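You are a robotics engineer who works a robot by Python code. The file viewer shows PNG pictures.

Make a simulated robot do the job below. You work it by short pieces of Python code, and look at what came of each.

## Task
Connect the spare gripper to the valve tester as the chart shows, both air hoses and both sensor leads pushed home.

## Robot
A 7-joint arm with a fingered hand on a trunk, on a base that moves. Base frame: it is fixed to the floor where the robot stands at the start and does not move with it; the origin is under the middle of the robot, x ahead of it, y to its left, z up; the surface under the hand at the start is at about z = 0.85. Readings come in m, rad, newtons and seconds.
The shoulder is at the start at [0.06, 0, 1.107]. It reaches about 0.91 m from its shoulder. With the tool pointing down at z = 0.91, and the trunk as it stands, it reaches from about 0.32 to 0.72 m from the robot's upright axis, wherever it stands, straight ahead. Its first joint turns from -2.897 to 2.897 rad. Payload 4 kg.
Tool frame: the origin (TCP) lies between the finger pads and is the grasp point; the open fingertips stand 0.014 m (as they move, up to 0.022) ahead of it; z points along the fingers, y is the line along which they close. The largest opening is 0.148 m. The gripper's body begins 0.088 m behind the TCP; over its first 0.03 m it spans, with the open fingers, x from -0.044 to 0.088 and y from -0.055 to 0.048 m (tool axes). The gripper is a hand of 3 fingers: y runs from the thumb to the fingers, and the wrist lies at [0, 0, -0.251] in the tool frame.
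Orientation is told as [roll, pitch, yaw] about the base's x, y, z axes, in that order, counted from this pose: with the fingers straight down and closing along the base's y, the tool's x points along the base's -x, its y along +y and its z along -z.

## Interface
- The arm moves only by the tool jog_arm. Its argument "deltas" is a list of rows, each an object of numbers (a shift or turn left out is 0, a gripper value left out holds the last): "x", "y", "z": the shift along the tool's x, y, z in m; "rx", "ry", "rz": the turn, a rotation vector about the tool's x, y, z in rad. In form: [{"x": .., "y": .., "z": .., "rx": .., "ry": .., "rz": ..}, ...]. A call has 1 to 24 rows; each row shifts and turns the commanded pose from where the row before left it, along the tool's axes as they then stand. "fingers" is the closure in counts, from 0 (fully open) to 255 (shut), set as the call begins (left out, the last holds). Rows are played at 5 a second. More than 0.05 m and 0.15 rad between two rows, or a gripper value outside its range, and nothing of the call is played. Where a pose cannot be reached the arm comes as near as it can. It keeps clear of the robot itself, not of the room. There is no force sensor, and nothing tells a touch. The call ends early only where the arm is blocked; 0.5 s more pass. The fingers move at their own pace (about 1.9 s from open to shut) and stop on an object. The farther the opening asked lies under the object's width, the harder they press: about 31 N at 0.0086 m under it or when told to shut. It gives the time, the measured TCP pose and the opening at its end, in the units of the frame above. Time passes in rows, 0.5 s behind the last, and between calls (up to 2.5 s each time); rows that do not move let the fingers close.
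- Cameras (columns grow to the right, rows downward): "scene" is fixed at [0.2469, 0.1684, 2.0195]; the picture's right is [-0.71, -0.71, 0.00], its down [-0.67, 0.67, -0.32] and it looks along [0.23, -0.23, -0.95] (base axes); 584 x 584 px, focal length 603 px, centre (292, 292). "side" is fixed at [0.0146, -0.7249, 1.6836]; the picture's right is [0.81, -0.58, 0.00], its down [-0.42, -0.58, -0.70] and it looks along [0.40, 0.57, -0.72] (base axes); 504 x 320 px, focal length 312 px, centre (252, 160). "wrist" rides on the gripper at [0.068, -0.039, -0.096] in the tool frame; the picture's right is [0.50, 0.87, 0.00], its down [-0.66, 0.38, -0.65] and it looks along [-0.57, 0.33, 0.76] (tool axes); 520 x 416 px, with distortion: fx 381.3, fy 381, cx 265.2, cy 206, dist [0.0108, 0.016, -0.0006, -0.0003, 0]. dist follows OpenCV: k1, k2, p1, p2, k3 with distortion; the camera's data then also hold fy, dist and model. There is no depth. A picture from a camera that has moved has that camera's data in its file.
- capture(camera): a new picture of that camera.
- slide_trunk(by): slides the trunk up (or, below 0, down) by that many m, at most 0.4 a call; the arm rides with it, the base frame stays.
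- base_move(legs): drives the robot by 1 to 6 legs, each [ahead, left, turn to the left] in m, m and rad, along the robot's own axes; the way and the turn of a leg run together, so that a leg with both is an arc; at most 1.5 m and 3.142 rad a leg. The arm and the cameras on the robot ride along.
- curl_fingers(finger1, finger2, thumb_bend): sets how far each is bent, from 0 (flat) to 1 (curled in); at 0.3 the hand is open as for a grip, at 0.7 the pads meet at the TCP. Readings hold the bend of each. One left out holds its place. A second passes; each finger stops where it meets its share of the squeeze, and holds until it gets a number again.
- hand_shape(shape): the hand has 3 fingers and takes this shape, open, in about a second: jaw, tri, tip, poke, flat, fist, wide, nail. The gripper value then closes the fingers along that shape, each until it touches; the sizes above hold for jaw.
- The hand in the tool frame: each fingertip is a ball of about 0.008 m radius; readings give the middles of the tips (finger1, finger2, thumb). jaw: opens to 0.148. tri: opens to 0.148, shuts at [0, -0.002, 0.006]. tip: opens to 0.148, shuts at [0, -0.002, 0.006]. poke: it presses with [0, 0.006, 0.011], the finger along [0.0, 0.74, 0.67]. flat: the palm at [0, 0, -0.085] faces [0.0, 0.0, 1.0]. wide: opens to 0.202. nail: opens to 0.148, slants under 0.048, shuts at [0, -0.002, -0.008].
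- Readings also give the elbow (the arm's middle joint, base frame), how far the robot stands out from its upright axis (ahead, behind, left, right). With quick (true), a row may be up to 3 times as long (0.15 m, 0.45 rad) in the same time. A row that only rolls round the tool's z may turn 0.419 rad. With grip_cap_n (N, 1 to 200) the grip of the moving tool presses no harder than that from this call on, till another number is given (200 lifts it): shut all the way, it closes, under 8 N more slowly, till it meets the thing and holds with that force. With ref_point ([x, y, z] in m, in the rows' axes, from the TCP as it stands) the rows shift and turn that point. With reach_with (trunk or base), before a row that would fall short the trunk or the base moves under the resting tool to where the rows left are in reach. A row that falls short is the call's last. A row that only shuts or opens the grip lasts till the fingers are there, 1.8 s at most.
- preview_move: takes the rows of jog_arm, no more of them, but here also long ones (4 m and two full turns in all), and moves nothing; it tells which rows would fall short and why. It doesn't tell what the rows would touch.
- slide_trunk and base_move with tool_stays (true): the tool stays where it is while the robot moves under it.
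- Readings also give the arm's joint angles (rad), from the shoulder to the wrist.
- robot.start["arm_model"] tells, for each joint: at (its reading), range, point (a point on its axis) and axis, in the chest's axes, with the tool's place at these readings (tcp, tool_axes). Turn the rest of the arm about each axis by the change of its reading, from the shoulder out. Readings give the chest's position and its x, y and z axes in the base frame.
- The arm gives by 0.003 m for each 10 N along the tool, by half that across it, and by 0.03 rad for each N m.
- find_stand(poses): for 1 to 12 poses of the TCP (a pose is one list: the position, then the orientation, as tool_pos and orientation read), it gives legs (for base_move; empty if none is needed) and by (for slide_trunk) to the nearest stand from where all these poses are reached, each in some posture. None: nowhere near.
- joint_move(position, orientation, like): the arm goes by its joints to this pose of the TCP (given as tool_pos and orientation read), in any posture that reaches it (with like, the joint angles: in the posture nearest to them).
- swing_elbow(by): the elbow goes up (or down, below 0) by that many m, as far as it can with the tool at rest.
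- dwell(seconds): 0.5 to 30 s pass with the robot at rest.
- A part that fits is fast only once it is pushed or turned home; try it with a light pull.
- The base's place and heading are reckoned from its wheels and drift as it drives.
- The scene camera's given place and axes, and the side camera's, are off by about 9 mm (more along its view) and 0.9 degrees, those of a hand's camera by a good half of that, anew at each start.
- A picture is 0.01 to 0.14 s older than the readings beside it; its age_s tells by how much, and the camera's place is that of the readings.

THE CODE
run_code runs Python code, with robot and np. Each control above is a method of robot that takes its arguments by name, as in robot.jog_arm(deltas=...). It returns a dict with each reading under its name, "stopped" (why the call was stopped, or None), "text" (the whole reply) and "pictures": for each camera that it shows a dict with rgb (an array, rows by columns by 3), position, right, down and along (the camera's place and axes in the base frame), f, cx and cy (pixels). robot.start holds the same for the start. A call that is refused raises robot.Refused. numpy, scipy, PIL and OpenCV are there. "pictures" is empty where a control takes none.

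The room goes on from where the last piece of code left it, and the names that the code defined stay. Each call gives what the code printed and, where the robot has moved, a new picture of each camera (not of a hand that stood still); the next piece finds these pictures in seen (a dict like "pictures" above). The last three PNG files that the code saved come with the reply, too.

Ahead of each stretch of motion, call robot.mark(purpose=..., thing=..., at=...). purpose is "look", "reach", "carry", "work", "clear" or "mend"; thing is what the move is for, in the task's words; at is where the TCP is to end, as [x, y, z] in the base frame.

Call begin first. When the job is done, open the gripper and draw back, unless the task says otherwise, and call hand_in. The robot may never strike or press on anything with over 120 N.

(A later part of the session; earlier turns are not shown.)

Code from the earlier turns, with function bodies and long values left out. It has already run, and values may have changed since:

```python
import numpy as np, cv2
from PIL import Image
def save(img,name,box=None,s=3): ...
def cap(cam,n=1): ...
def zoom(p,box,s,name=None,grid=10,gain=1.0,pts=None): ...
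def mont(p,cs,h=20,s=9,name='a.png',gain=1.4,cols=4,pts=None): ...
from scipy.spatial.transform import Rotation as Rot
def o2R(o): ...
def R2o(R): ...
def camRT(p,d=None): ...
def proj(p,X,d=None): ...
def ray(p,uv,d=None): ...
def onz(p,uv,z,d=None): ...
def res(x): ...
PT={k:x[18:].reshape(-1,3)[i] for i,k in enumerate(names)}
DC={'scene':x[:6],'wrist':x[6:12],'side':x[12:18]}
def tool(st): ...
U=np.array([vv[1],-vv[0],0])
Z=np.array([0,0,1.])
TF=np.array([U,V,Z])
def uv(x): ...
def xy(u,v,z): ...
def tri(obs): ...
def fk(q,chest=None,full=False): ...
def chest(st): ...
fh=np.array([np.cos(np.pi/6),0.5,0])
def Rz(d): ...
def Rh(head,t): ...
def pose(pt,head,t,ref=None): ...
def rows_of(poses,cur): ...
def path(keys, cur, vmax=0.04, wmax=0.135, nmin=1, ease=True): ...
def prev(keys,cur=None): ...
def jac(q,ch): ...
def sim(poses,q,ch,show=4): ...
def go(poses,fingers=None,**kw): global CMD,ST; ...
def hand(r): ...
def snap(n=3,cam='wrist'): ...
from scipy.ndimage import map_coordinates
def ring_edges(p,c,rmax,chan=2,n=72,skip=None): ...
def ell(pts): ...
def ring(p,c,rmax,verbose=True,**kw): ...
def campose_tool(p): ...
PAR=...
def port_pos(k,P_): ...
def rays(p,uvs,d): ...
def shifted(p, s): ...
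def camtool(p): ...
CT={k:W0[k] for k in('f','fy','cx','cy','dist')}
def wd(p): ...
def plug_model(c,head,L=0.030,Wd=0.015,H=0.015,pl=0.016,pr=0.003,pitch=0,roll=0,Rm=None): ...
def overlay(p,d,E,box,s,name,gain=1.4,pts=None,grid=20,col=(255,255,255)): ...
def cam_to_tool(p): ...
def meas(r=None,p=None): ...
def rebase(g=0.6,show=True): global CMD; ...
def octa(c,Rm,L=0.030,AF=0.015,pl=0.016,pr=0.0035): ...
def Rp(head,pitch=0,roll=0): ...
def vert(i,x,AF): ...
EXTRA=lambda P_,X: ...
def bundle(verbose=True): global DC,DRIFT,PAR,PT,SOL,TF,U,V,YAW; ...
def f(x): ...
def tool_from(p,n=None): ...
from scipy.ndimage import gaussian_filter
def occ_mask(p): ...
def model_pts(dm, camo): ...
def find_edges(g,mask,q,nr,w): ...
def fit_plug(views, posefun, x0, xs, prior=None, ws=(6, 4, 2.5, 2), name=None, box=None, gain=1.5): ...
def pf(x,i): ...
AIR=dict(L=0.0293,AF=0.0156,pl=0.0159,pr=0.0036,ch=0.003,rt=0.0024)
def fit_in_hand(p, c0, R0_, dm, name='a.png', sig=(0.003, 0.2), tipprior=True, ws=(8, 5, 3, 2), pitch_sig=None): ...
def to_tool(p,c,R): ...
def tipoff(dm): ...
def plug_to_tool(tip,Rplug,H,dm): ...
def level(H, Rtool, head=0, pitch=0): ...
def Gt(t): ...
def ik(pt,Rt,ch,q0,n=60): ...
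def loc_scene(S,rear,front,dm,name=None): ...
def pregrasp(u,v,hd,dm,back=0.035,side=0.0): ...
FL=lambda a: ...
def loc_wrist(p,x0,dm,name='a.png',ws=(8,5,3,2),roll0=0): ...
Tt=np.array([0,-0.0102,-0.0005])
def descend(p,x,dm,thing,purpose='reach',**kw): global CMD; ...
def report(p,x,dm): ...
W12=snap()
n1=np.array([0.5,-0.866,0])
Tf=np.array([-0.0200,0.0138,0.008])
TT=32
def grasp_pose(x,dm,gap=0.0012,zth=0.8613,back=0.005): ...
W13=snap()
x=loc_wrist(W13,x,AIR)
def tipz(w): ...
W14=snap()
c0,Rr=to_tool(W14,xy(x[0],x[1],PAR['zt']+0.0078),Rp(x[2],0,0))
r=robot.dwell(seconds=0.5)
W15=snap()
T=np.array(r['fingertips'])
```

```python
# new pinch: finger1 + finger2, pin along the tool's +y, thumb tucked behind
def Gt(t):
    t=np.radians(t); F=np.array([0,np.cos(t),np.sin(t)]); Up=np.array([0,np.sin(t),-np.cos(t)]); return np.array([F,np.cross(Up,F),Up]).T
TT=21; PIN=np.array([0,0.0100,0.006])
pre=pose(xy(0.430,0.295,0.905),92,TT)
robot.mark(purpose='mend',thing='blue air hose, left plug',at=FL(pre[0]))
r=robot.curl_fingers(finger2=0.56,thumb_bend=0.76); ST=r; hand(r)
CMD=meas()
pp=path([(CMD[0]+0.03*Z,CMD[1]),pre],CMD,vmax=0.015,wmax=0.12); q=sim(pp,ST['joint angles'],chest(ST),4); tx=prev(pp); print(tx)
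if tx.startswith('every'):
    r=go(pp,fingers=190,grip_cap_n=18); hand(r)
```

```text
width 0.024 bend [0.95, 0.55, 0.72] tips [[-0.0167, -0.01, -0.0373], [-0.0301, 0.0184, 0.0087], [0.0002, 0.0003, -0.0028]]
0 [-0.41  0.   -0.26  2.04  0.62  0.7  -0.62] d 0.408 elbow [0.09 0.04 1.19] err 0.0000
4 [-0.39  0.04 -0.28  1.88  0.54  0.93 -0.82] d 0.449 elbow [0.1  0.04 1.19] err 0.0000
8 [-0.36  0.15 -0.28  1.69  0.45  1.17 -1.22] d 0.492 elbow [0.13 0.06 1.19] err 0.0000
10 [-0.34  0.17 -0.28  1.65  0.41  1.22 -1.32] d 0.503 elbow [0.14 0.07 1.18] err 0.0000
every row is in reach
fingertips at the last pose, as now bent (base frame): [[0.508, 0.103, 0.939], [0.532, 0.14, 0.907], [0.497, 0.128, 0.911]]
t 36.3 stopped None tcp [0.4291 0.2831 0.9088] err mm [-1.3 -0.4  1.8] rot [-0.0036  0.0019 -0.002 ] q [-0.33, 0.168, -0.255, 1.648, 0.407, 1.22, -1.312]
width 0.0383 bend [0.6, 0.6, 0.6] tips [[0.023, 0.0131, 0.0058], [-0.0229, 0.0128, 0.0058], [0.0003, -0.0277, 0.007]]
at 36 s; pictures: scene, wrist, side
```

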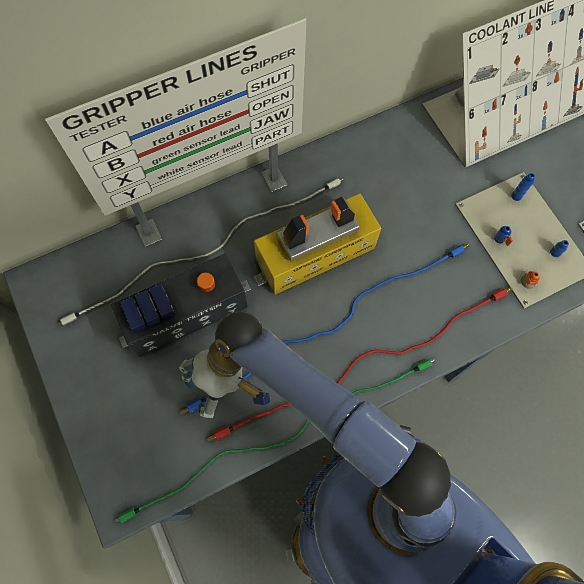

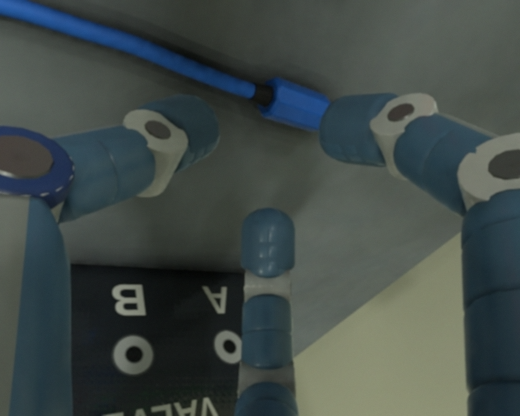

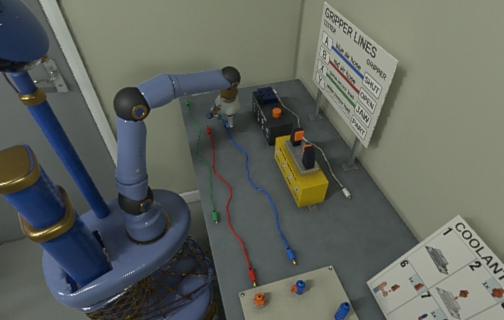

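```python
S3=cap('scene',2)
r=robot.curl_fingers(finger1=0.61,finger2=0.61,thumb_bend=0.93); ST=r; hand(r)
```

```text
width 0.0217 bend [0.61, 0.61, 0.95] tips [[0.0206, 0.0124, 0.0064], [-0.021, 0.0115, 0.0062], [0.0008, 0.0212, -0.0227]]
at 38 s; pictures: scene, wrist, side
```

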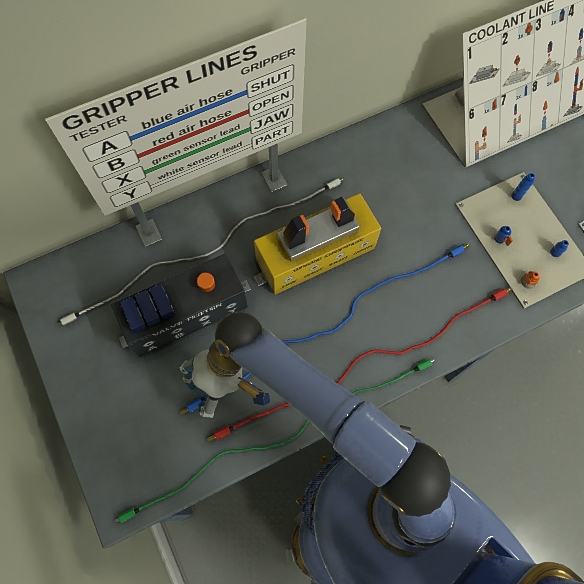

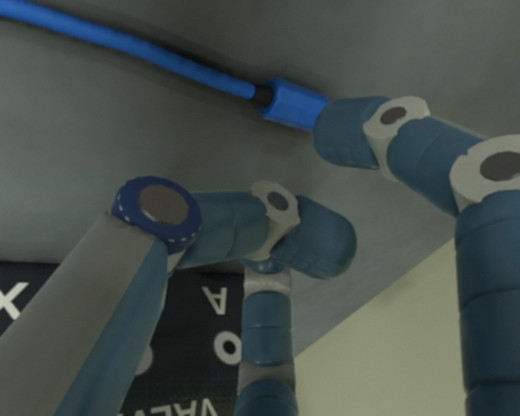

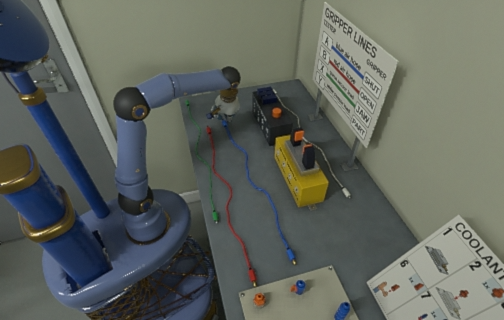

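```python
r=robot.curl_fingers(thumb_bend=1.0); ST=r; hand(r)
W16=snap()
def occ_mask(p):
    m=np.zeros((416,520),np.uint8); Rc,t=camRT(CT,DC['wrist']); T=np.array(p['st']['fingertips'])
    def chain(pts,rad):
        for a,b in zip(pts[:-1],pts[1:]):
            for s in np.linspace(0,1,10):
                c=a+(b-a)*s; q=proj(CT,c,DC['wrist']); cv2.circle(m,(int(q[0]),int(q[1])),int(381*rad/((c-t)@Rc[:,2])),1,-1)
    a=T[0]+0.0015*fh; chain([a,a+[0,0,-0.02]+0.003*fh,fh*0.047+[0,0,-0.042],fh*0.04+[0,0,-0.085]],0.0113)
    chain([T[2],np.array([0,0.001,-0.033]),np.array([0,-0.024,-0.043])],0.0125)
    return m
xs_=loc_scene(S3,(200,403.5),(186.5,410),AIR,'b.png')
x=loc_wrist(W16,xs_,AIR)
b=zoom(W16,(0,0,520,416),2,None,50,1.3); b[cv2.resize(occ_mask(W16),None,fx=2,fy=2,interpolation=0)>0,0]=160; Image.fromarray(b).save('c.png')
```

```text
width 0.0369 bend [0.61, 0.61, 1.0] tips [[0.0206, 0.0124, 0.0064], [-0.021, 0.0115, 0.0062], [0.0006, 0.0282, -0.0391]]
picked [0.4215 0.317 ] 89.8 fit [ 0.4231  0.3134 90.8728] sd [0.0002 0.0003 0.908 ] 0.6379950560906195 92
plug [ 0.4254  0.313  92.837  -0.8333  0.1608] sd [0.0001 0.0003 0.4448 0.7602 0.7772] rms 0.64 72
at 39 s; pictures: scene, wrist, side, b.png, a.png, c.png
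```

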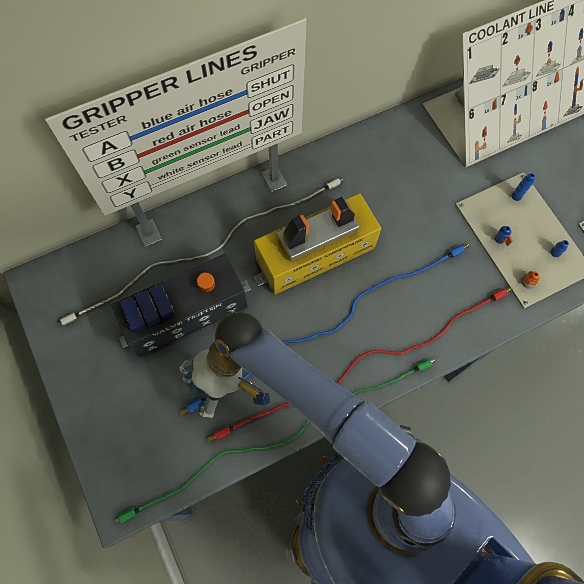

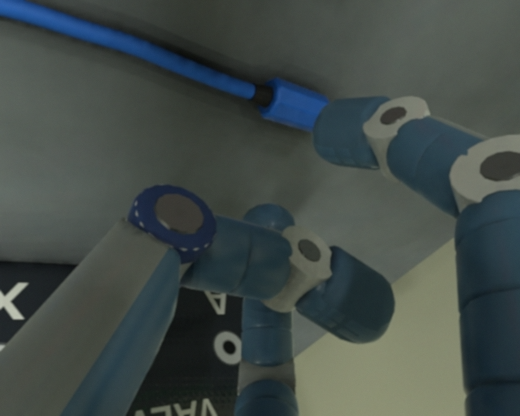

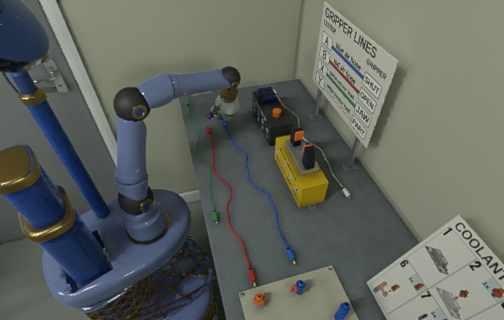

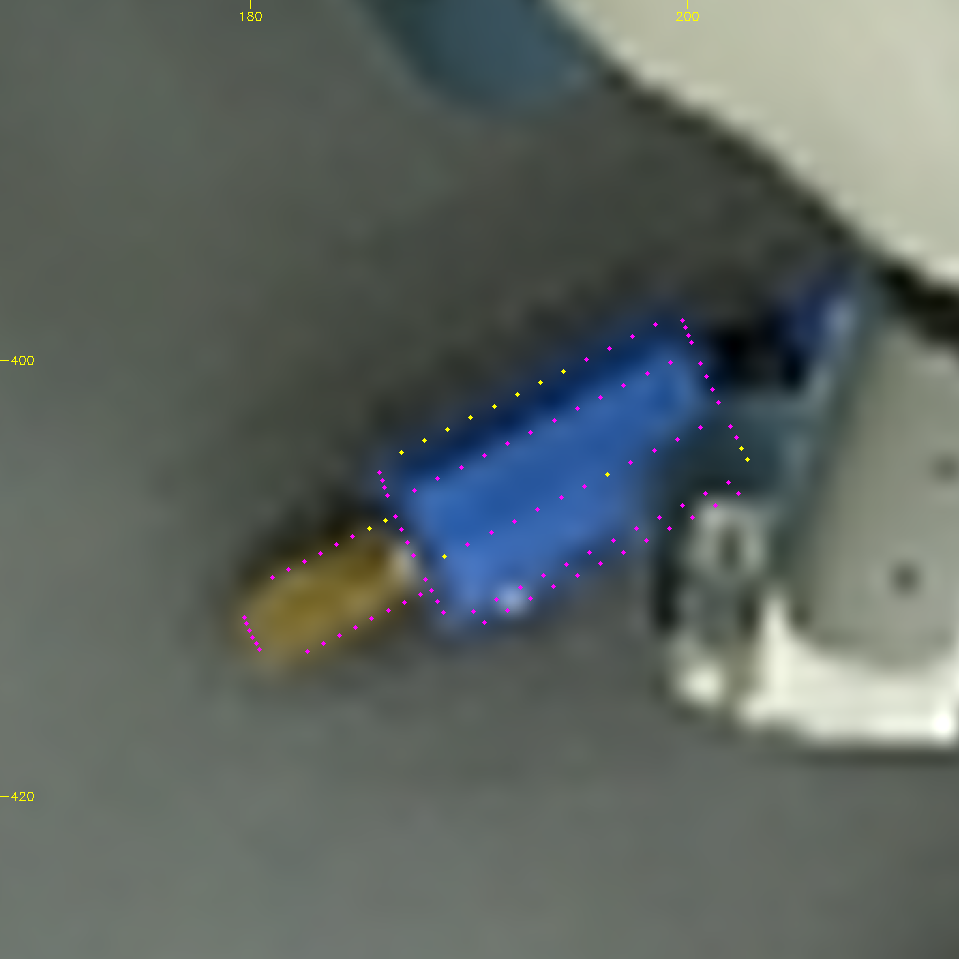

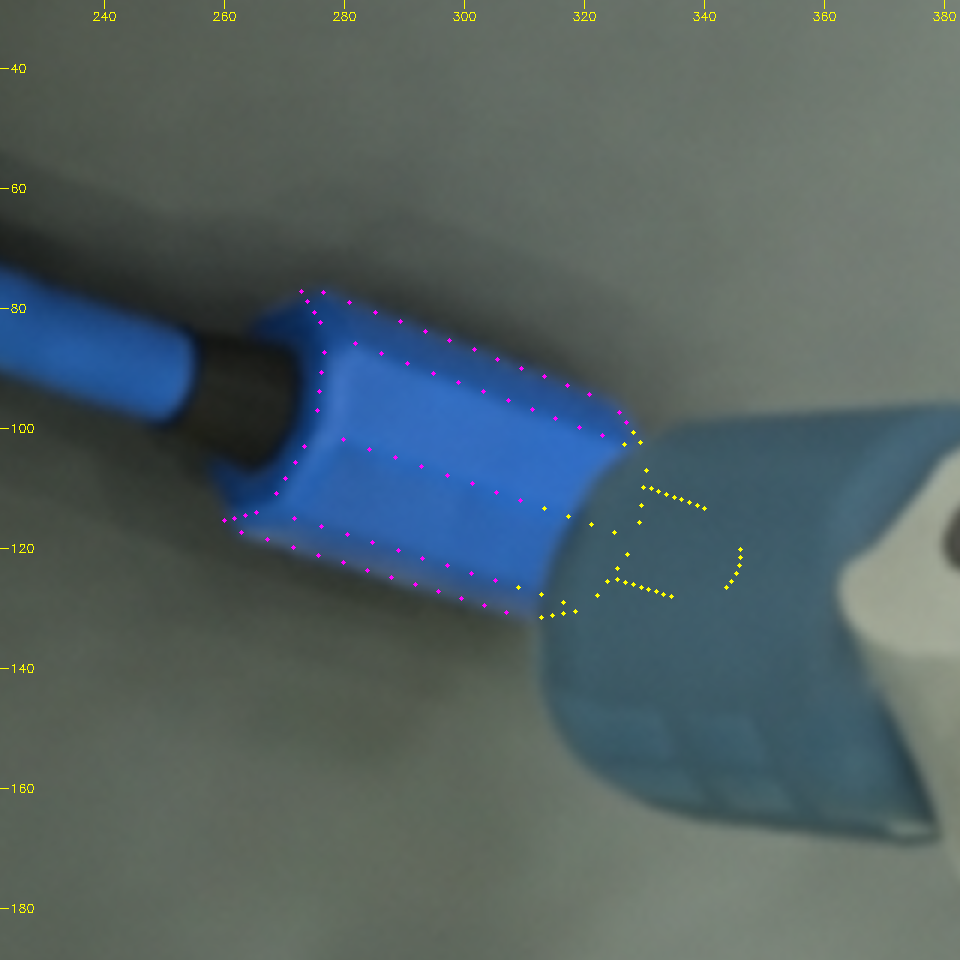

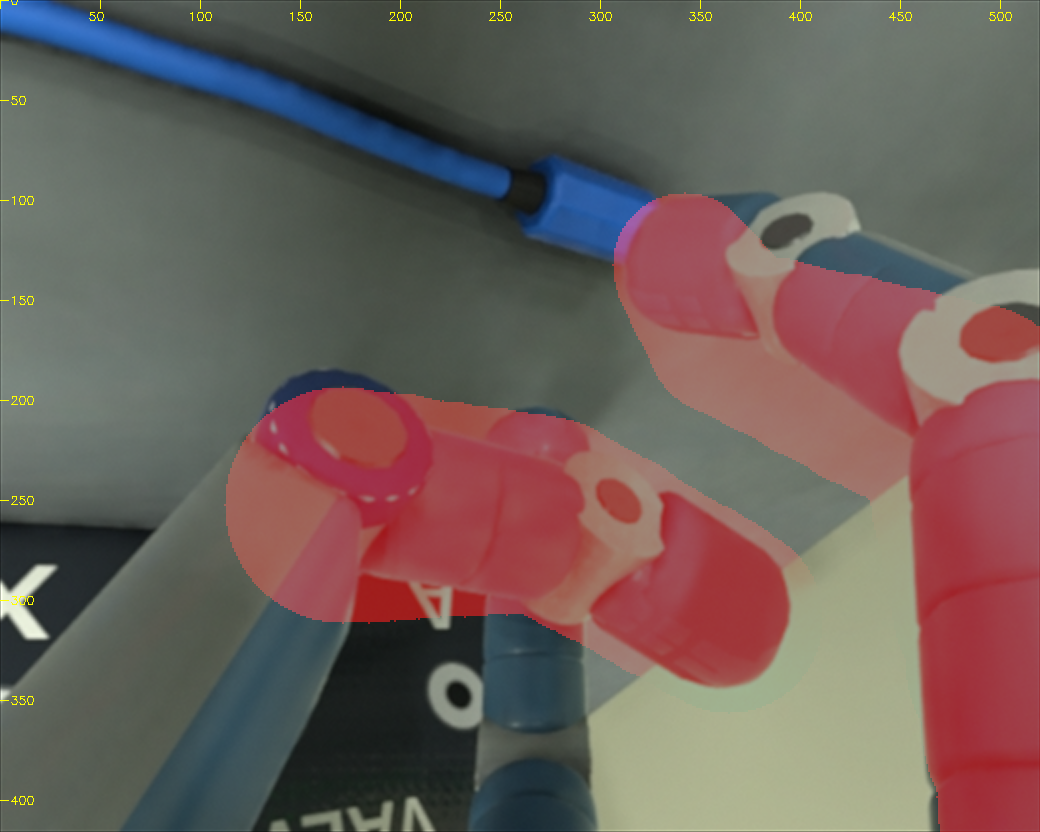

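```python
for q in ((503,167),(394,115)):
    t,v=ray(CT,q,DC['wrist']); X=t+v*(0.0100-t@n1)/(v@n1); print('f1 joint r,z',X@fh,X[2])
def occ_mask(p):
    m=np.zeros((416,520),np.uint8); Rc,t=camRT(CT,DC['wrist']); T=np.array(p['st']['fingertips'])
    def chain(pts,rad):
        for a,b in zip(pts[:-1],pts[1:]):
            for s in np.linspace(0,1,10):
                c=a+(b-a)*s; q=proj(CT,c,DC['wrist']); cv2.circle(m,(int(q[0]),int(q[1])),int(381*rad/((c-t)@Rc[:,2])),1,-1)
    a=T[0]+0.0018*fh; chain([a,a+[0,0,-0.021]+0.011*fh,a+[0,0,-0.049]+0.027*fh,fh*0.043+[0,0,-0.085]],0.0108)
    chain([T[2],np.array([0,0.003,-0.034]),np.array([0,-0.024,-0.043])],0.0118)
    return m
PIN=np.array([0,0.0095,0.006])
def grasp_pose(x,dm,z=0.8616,back=0.0035):
    Rq=Rp(x[2]); return pose(xy(x[0],x[1],z)-Rq[:,0]*back,x[2],TT)
def descend(p,x,dm,thing,purpose='reach',**kw):
    global CMD
    CMD=meas(p['st'],p); g=grasp_pose(x,dm,**kw)
    a,Ra=tool_from(p); g=(g[0]+(CMD[0]-a)*[1,1,0],g[1])   # the plug was measured from the picture's own pose
    ks=[(g[0]+0.015*Z,g[1]),g]
    robot.mark(purpose=purpose,thing=thing,at=FL(g[0]))
    r=go(path(ks,CMD,vmax=0.012,wmax=0.06)); hand(r); return g
def report(p,x,dm):
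    pt,Rt=tool_from(p); T=np.array(p['st']['fingertips'])[:2]; c=xy(x[0],x[1],PAR['zt']+dm['AF']/2)
    print('finger1, finger2 in plug frame mm',np.round((pt+T@Rt.T-c)@Rp(x[2])*1e3,1).tolist())
def tipz(w):
    T=np.array(w['st']['fingertips'])[:2]; a,Ra=tool_from(w); b,Rb=tool(w['st']); c,Rc=fk(w['st']['joint angles'],chest(w['st'])); print('tips z',(a+T@Ra.T)[:,2],(b+T@Rb.T)[:,2],(c+T@Rc.T)[:,2])
x[0]-=0.0005
g=descend(W16,x,AIR,'blue air hose, left plug','mend')
W17=snap(); x=loc_wrist(W17,x,AIR); report(W17,x,AIR); tipz(W17)
```

```text
f1 joint r,z 0.05104303907203703 -0.04311649271935586
f1 joint r,z 0.0398111649636429 -0.013350313067355304
t 40.3 stopped None tcp [0.4263 0.2993 0.8618] err mm [ 0.7  0.8 -2. ] rot [-0.0016  0.0009  0.0014] q [-0.339, 0.215, -0.229, 1.733, 0.435, 1.094, -1.354]
width 0.0367 bend [0.61, 0.61, 1.0] tips [[0.0206, 0.0124, 0.0064], [-0.021, 0.0115, 0.0062], [0.0004, 0.0288, -0.038]]
plug [ 0.4258  0.3136 93.6932 -1.2014  0.407 ] sd [0.0001 0.0001 0.222  0.5654 0.2228] rms 0.78 77
finger1, finger2 in plug frame mm [[-0.4, 20.2, 2.5], [-2.0, -21.4, 2.2]]
tips z [0.8615 0.8612] [0.8603 0.8601] [0.8596 0.8594]
at 40 s; pictures: scene, wrist, side, a.png
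```

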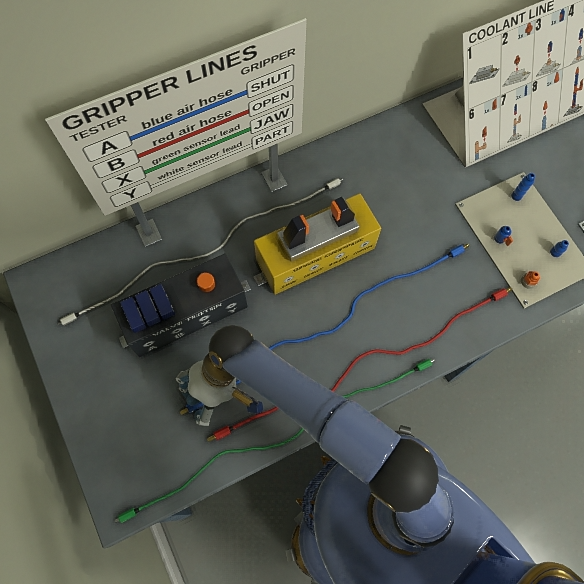

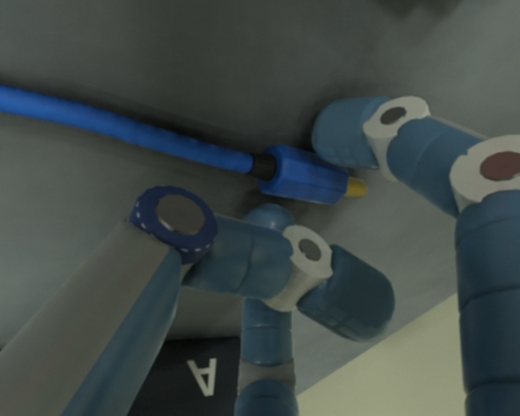

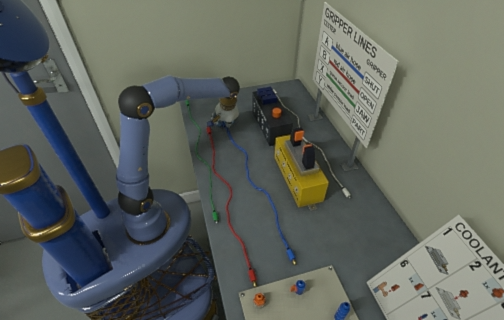

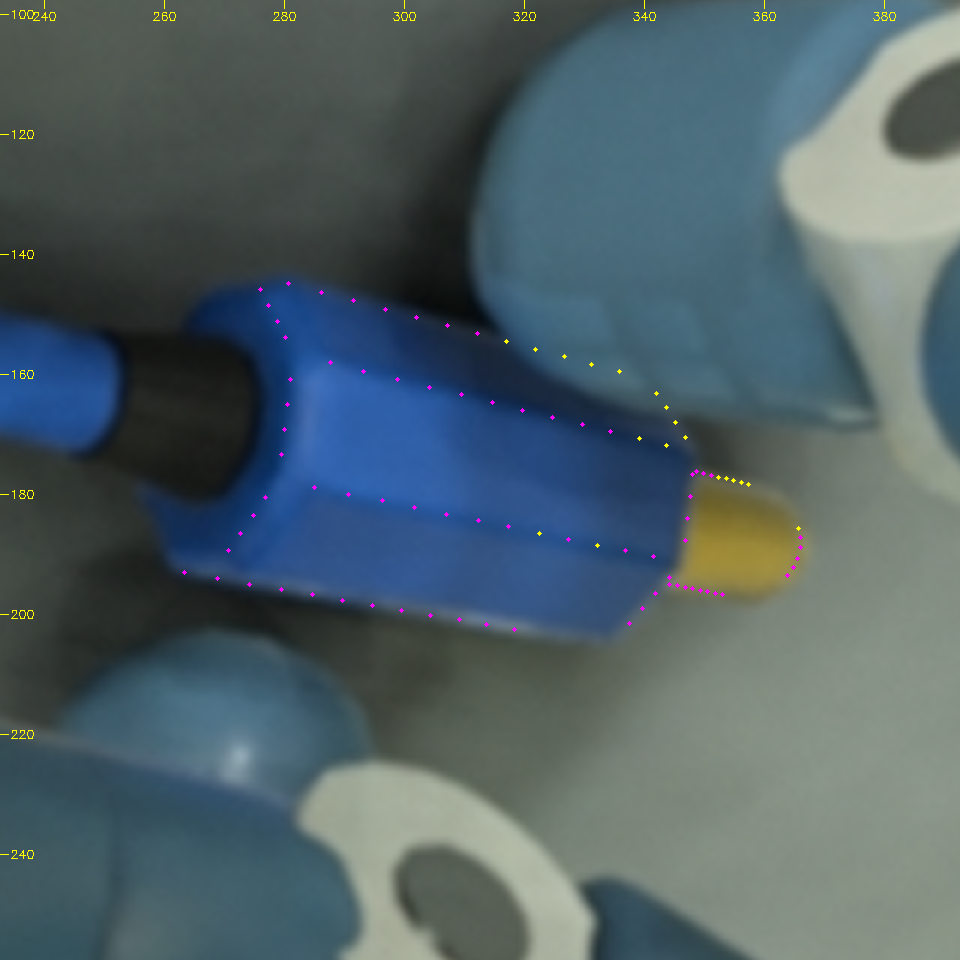

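```python
r=go([(CMD[0]+0.0012*Z,CMD[1])])
r=robot.curl_fingers(finger1=0.69,finger2=0.69); ST=r; hand(r)
r=robot.dwell(seconds=0.5); ST=r; hand(r)
W18=snap(2); T=np.array(r['fingertips']); print(np.linalg.norm(T[1]-T[0])); tipz(W18)
def fit_in_hand(p,c0,R0_,dm,name='a.png',sig=(0.003,0.2),tipprior=True,ws=(8,5,3,2),pitch_sig=None):
    T=np.array(p['st']['fingertips']); mid=(T[0]+T[1])/2
    def pf(x,i): return c0+R0_@x[:3],R0_@Rot.from_rotvec(x[3:]).as_matrix(),dm
    def pri(x):
        c,R,_=pf(x,0); r=list(x[:3]/sig[0]/3)+list(x[3:]/sig[1])
        if tipprior: r+=[(c+R[:,0]*((mid-c)@R[:,0])-mid)[0]/0.0004]
        return r
    x,sd,rms,n=fit_plug([(p,CT,DC['wrist'],occ_mask(p))],pf,np.zeros(6),[1e-3]*3+[.03]*3,prior=pri,ws=ws,name=name)
    c,R,_=pf(x,0); pt,Rt=tool_from(p); Rw=TF@Rt@R
    print('shift mm',np.round(x[:3]*1e3,1),'deg',np.round(np.degrees(x[3:]),1),'sd',np.round(sd[:3]*1e3,1),np.round(np.degrees(sd[3:]),1),'rms %.2f'%rms,n)
    print(' world centre',uv(pt+Rt@c),'head %.1f pitch %.1f'%(np.degrees(np.arctan2(Rw[1,0],Rw[0,0])),np.degrees(np.arcsin(Rw[2,0]))),'tips in plug frame mm',np.round((T[:2]-c)@R*1e3,1).tolist())
    return c,R
c0,Rr=to_tool(W18,xy(x[0],x[1],PAR['zt']+0.0078),Rp(x[2],0,0))
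H=fit_in_hand(W18,c0,Rr,AIR)
```

```text
t 40.8 stopped None tcp [0.4264 0.3001 0.8632] err mm [ 0.8  1.6 -1.8] rot [-0.0016  0.0019  0.0014] q [-0.339, 0.213, -0.229, 1.73, 0.435, 1.098, -1.351]
width 0.0385 bend [0.65, 0.65, 1.0] tips [[0.0142, 0.0076, 0.0099], [-0.0141, 0.0068, 0.0089], [0.0004, 0.0288, -0.038]]
width 0.0388 bend [0.64, 0.64, 0.99] tips [[0.0142, 0.0076, 0.0099], [-0.0149, 0.0078, 0.0089], [0.0004, 0.0288, -0.038]]
0.02911786393264451
tips z [0.8605 0.8614] [0.8591 0.8601] [0.8593 0.8603]
shift mm [0.  0.3 0.4] deg [ 2.5 -3.3 -0.2] sd [0.5 0.3 0.4] [0.6 0.6 0.4] rms 0.64 55
 world centre [0.4256 0.3136 0.8594] head 93.5 pitch 3.3 tips in plug frame mm [[-1.7, 14.6, 0.5], [-2.1, -14.5, 2.7]]
at 43 s; pictures: scene, wrist, side, a.png
```

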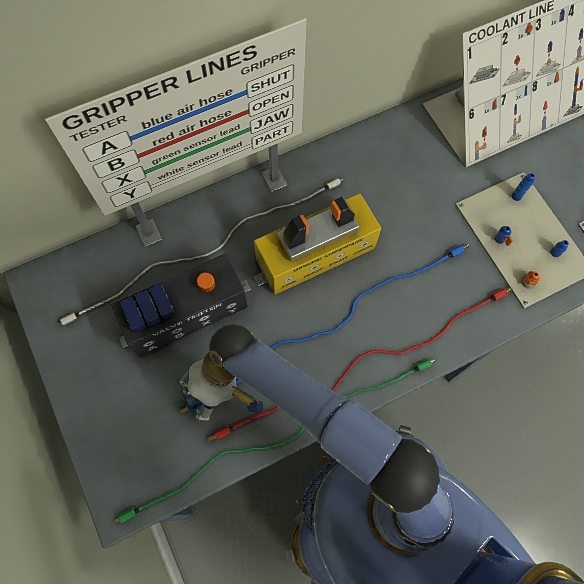

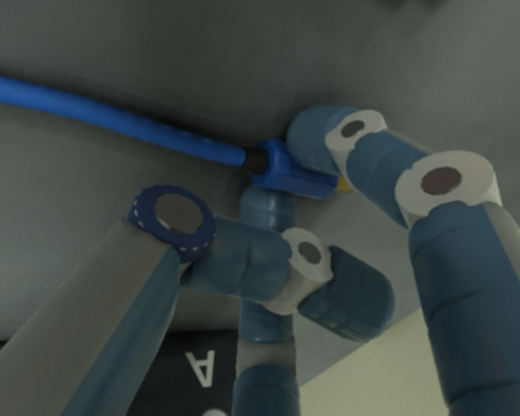

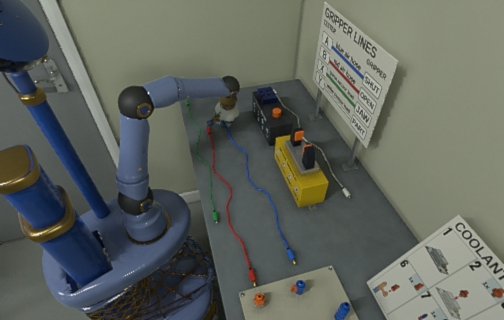

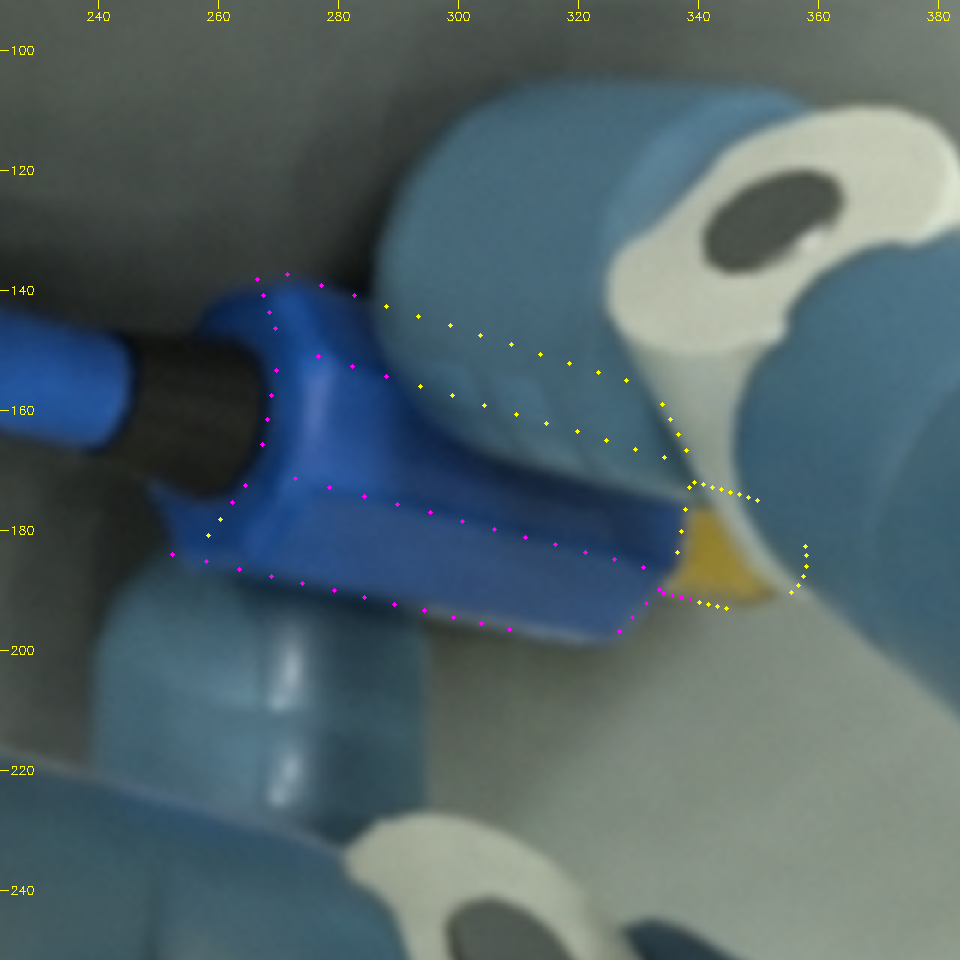

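```python
def model_pts(dm,camo):
    L,AF,pl,pr,ch=dm['L'],dm['AF'],dm['pl'],dm['pr'],dm['ch']; P_=[];T_=[];K=[]
    bl,br=dm.get('bl',0.007),dm.get('br',0.0046); rc=dm.get('rc',0.0)
    vis=[]
    for i in range(8):
        a=(i+1)*np.pi/4; n=np.array([0,np.cos(a),np.sin(a)]); d=camo-n*AF/2; vis.append(d@n/np.linalg.norm(d))
    def add(p,t,k): P_.append(p);T_.append(t);K.append(k)
    rearvis=(-L/2-camo[0])/np.linalg.norm(camo)>0.25; c=camo[1:]; ang=np.arctan2(c[1],c[0]); ex=np.array([1.,0,0])
    for i in range(8):
        if max(vis[i],vis[i-1])>0.0 and not (0<min(vis[i],vis[i-1])<0.15):
            a,b=vert(i,-L/2,AF),vert(i,L/2,AF)
            for s in np.linspace(.1,.92,12): add(a+(b-a)*s,b-a,0)
        if vis[i]>0.2:
            a,b=vert(i,L/2,AF),vert(i+1,L/2,AF)
            for s in np.linspace(.2,.8,4): add(a+(b-a)*s,b-a,1)
        if (vis[i]>0.2 and not rearvis) or (rearvis and -0.5<vis[i]<-0.1):
            a,b=vert(i,-L/2+rc,AF),vert(i+1,-L/2+rc,AF)
            for s in np.linspace(.2,.8,4):
                q=a+(b-a)*s
                if vis[i]>0 or abs(-np.sin(ang)*q[1]+np.cos(ang)*q[2])>br+0.0008: add(q,b-a,2)
    hid=max(0,(L/2-camo[0])/np.linalg.norm(c))*AF/2*0.9
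    for sg in(1,-1):
        a=ang+sg*np.arccos(pr/np.linalg.norm(c))
        for x in np.linspace(min(L/2+hid+0.001,L/2+pl-ch-0.001),L/2+pl-ch-0.0005,6): add(np.array([x,pr*np.cos(a),pr*np.sin(a)]),ex,3)
    rt=dm['rt']; side=ang if camo[0]<L/2+pl else ang+np.pi
    for a in side+np.linspace(-.7,.7,6): add(np.array([L/2+pl,rt*np.cos(a),rt*np.sin(a)]),np.array([0,-np.sin(a),np.cos(a)]),4)
    if rearvis:
        for a in ang+np.linspace(-1.2,1.2,10): add(np.array([-L/2-dm.get('b0',0),br*np.cos(a),br*np.sin(a)]),np.array([0,-np.sin(a),np.cos(a)]),5)
        cr=dm.get('cr',0.0035)
        for a in ang+np.linspace(-1.1,1.1,8): add(np.array([-L/2-bl,cr*np.cos(a),cr*np.sin(a)]),np.array([0,-np.sin(a),np.cos(a)]),6)
    return np.array(P_),np.array(T_),np.array(K)
vs=[(W16,W16,DC['wrist'],occ_mask(W16)),(W17,W17,DC['wrist'],occ_mask(W17))]
def pf(x,i): return xy(x[0]+i*x[3],x[1]+i*x[4],PAR['zt']+0.0078+i*x[11]),Rp(x[2],0,x[10]),dict(AIR,bl=x[5],br=x[6],cr=x[7],rc=x[8],b0=x[9])
xx,sd,rms,n=fit_plug(vs,pf,[0.4254,0.313,93.3,0.0004,0.0006,0.008,0.0046,0.0035,0,0,0,0],[1e-3,1e-3,1]+[1e-3]*7+[1,1e-3],prior=lambda x:[x[9]/0.0005,x[8]/0.0005,x[11]/0.001,(x[7]-0.0035)/0.0003],name='a.png',ws=(4,3,2,2)); print(xx,sd,rms,n)
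AIR.update(bl=xx[5],br=xx[6],cr=xx[7],rc=xx[8],b0=xx[9])
Hg=to_tool(W17,*pf(xx,1)[:2]); 
H=fit_in_hand(W18,Hg[0]+[0,-0.003,0.002],Hg[1],AIR,name='b.png',ws=(5,3,2,2))
```

```text
[ 0.4254  0.3132 92.9147 -0.0001 -0.0006  0.0073  0.0044  0.003   0.002  -0.0009 -0.44    0.0009] [0.0001 0.0003 0.1837 0.0003 0.0004 0.0004 0.0002 0.0003 0.0003 0.0003 0.4435 0.0004] 0.6800647358012984 169
shift mm [ 1.9 -1.8 -1.8] deg [ 2.2  0.1 -1. ] sd [0.5 0.4 0.5] [0.6 0.6 0.5] rms 0.45 65
 world centre [0.4259 0.3145 0.8592] head 92.0 pitch 0.2 tips in plug frame mm [[-3.1, 14.9, 0.9], [-2.8, -14.2, 2.7]]
at 43 s; pictures: a.png, b.png
```

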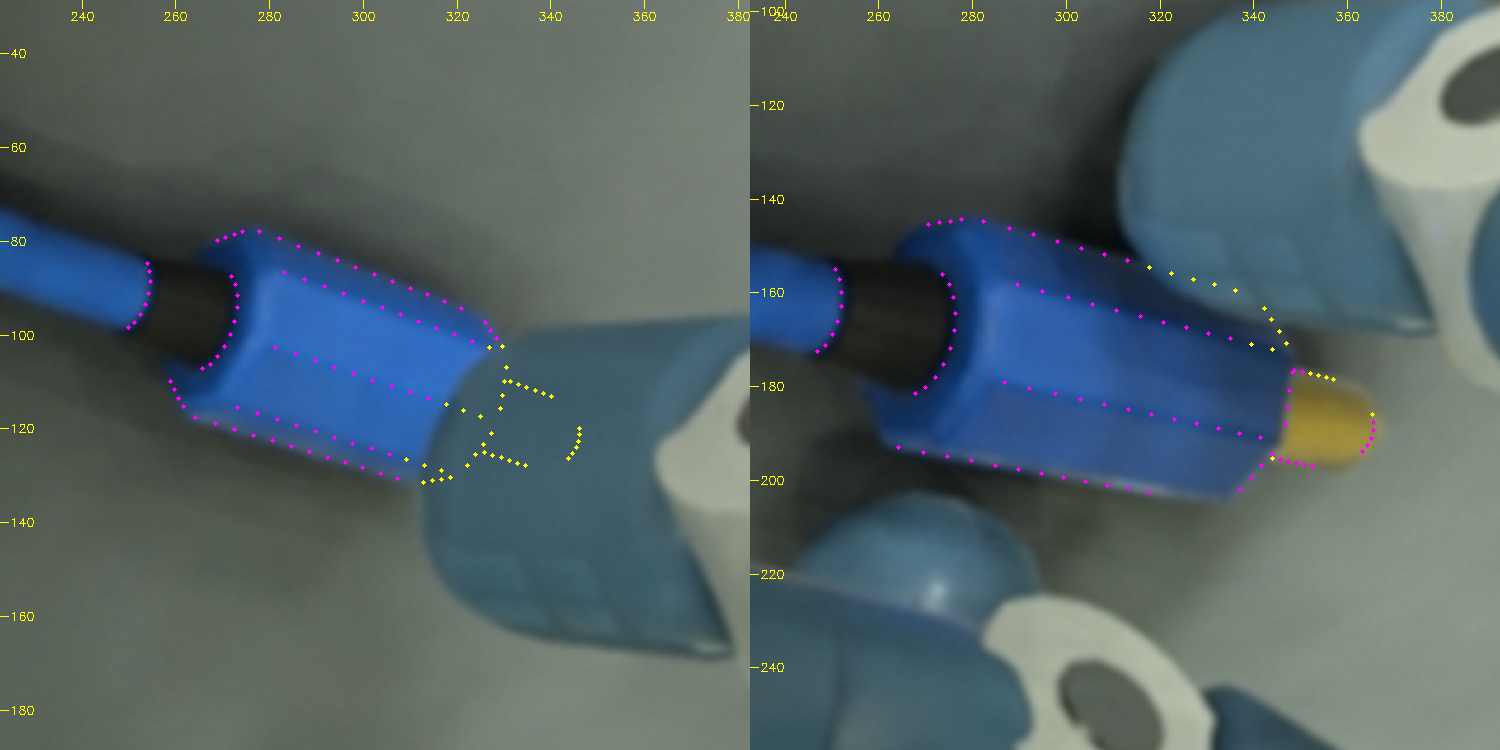

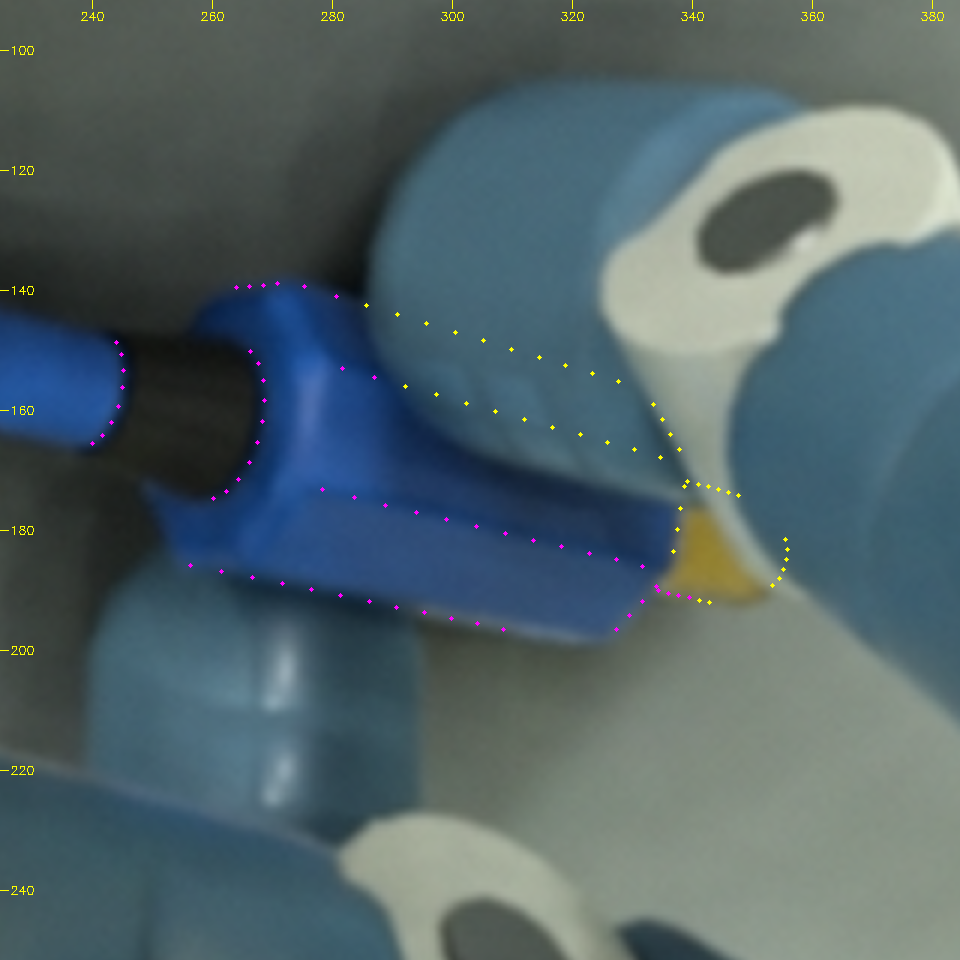

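```python
robot.mark(purpose='carry',thing='blue air hose plug to tester port A',at=FL(PT['A']-0.03*U))
CMD=meas(); k1=(CMD[0]+[0,0,0.03],CMD[1])
r=go(path([k1],CMD,vmax=0.008)); hand(r)
W19=snap(2); H=fit_in_hand(W19,*H,AIR)
```

```text
t 44.0 stopped None tcp [0.4269 0.298  0.8942] err mm [ 1.1 -2.6 -2.1] rot [-0.0041 -0.0006 -0.0015] q [-0.335, 0.19, -0.229, 1.663, 0.415, 1.18, -1.316]
width 0.0404 bend [0.65, 0.65, 0.99] tips [[0.0137, 0.0052, 0.0098], [-0.0134, 0.0063, 0.0087], [0.0004, 0.0288, -0.038]]
shift mm [ 0.1 -0.  -1.2] deg [ 0.8  3.1 -4.3] sd [0.6 0.5 0.6] [0.6 0.6 0.5] rms 0.76 54
 world centre [0.426  0.3115 0.8865] head 87.8 pitch -3.3 tips in plug frame mm [[-6.5, 13.9, 0.8], [-3.6, -12.9, 3.5]]
at 44 s; pictures: scene, wrist, side, a.png
```

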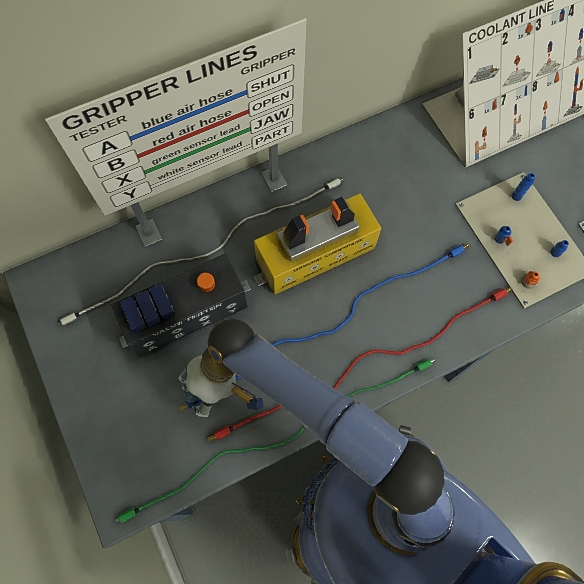

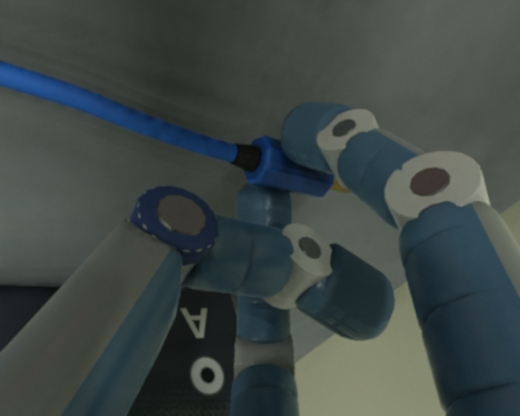

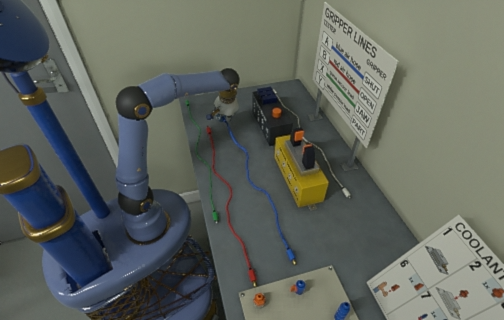

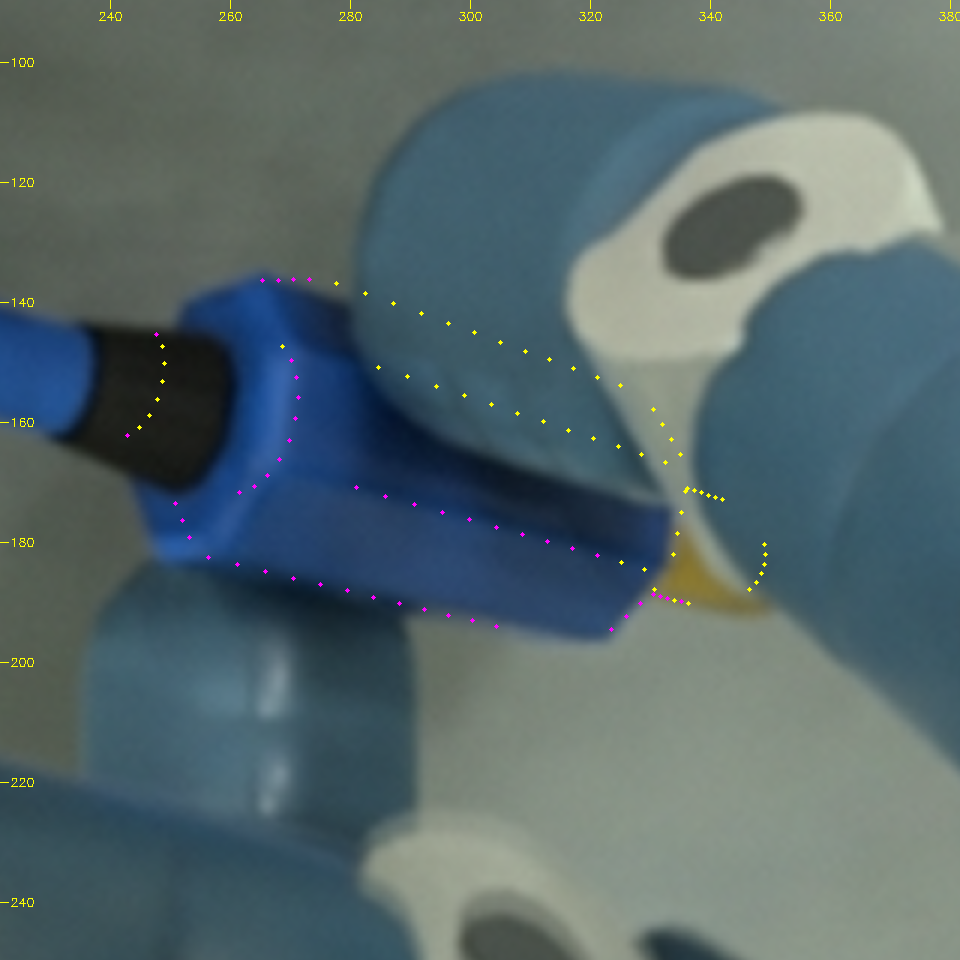

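```python
def edge_score(p,c,R,dm,mask,G):
    camo=R.T@(camRT(CT,DC['wrist'])[1]-c); P_,T_,K=model_pts(dm,camo)
    q=proj(CT,c+P_@R.T,DC['wrist']); q2=proj(CT,c+(P_+T_/np.linalg.norm(T_,axis=1)[:,None]*1e-4)@R.T,DC['wrist']); tg=(q2-q)/np.linalg.norm(q2-q,axis=1)[:,None]
    ok=mask[np.clip(q[:,1].astype(int),0,415),np.clip(q[:,0].astype(int),0,519)]==0
    gx=np.stack([map_coordinates(G[0][:,:,k],[q[:,1],q[:,0]],order=1) for k in range(3)],1); gy=np.stack([map_coordinates(G[1][:,:,k],[q[:,1],q[:,0]],order=1) for k in range(3)],1)
    gn=np.linalg.norm(-tg[:,1:2]*gx+tg[:,0:1]*gy,axis=1)
    w=np.where(K==0,0.6,1.0); return (np.sqrt(np.minimum(gn,14))*w)[ok].sum()/(w[ok].sum()+6)
import io,contextlib
def fit_hand(p,H0,dm,name='a.png',st0=None,spread=1.0):
    mask=occ_mask(p); g=gaussian_filter(p['rgbf'],(0.7,0.7,0)); G=(np.gradient(g,axis=1),np.gradient(g,axis=0)); rng=np.random.default_rng(0)
    T=np.array(p['st']['fingertips']); mid=(T[0]+T[1])/2; c0,R0_=H0
    if st0 is not None: T0=np.array(st0['fingertips']); c0=c0+mid-(T0[0]+T0[1])/2
    cand=[]
    for i in range(1500):
        R=R0_@Rot.from_rotvec(rng.normal(size=3)*np.radians([4,4,3])*spread).as_matrix(); c=c0+R0_@(rng.normal(size=3)*[0.002,0.0006,0.0015])*spread
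        cand.append((edge_score(p,c,R,dm,mask,G),c,R))
    cand.sort(key=lambda a:-a[0]); out=[]
    for s,c,R in cand[:6]:
        with contextlib.redirect_stdout(io.StringIO()): c,R=fit_in_hand(p,c,R,dm,name=None,ws=(3.5,2.5,2))
        out.append((edge_score(p,c,R,dm,mask,G),c,R))
    out.sort(key=lambda a:-a[0]); print('scores',[round(o[0],2) for o in out])
    return fit_in_hand(p,out[0][1],out[0][2],dm,name=name,ws=(2,2))
H18=fit_hand(W18,(Hg[0]+[0,-0.002,0.002],Hg[1]),AIR,name=None)
H=fit_hand(W19,H18,AIR,st0=W18['st'])
```

```text
scores [np.float64(2.87), np.float64(2.87), np.float64(2.87), np.float64(2.87), np.float64(2.87), np.float64(2.84)]
shift mm [-0.  0.  0.] deg [ 0.1  0.  -0. ] sd [0.5 0.4 0.5] [0.6 0.6 0.5] rms 0.43 65
 world centre [0.4259 0.3145 0.8592] head 92.0 pitch 0.2 tips in plug frame mm [[-3.1, 14.9, 0.8], [-2.8, -14.2, 2.7]]
scores [np.float64(2.98), np.float64(2.98), np.float64(2.98), np.float64(2.98), np.float64(2.98), np.float64(2.98)]
shift mm [-0.1  0.1  0.1] deg [0.3 0.3 0.2] sd [0.6 0.5 0.7] [0.7 0.9 0.6] rms 0.73 58
 world centre [0.4265 0.3107 0.8859] head 95.9 pitch 4.5 tips in plug frame mm [[-3.4, 15.1, 2.3], [-4.1, -11.9, 4.4]]
at 44 s; pictures: a.png
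```

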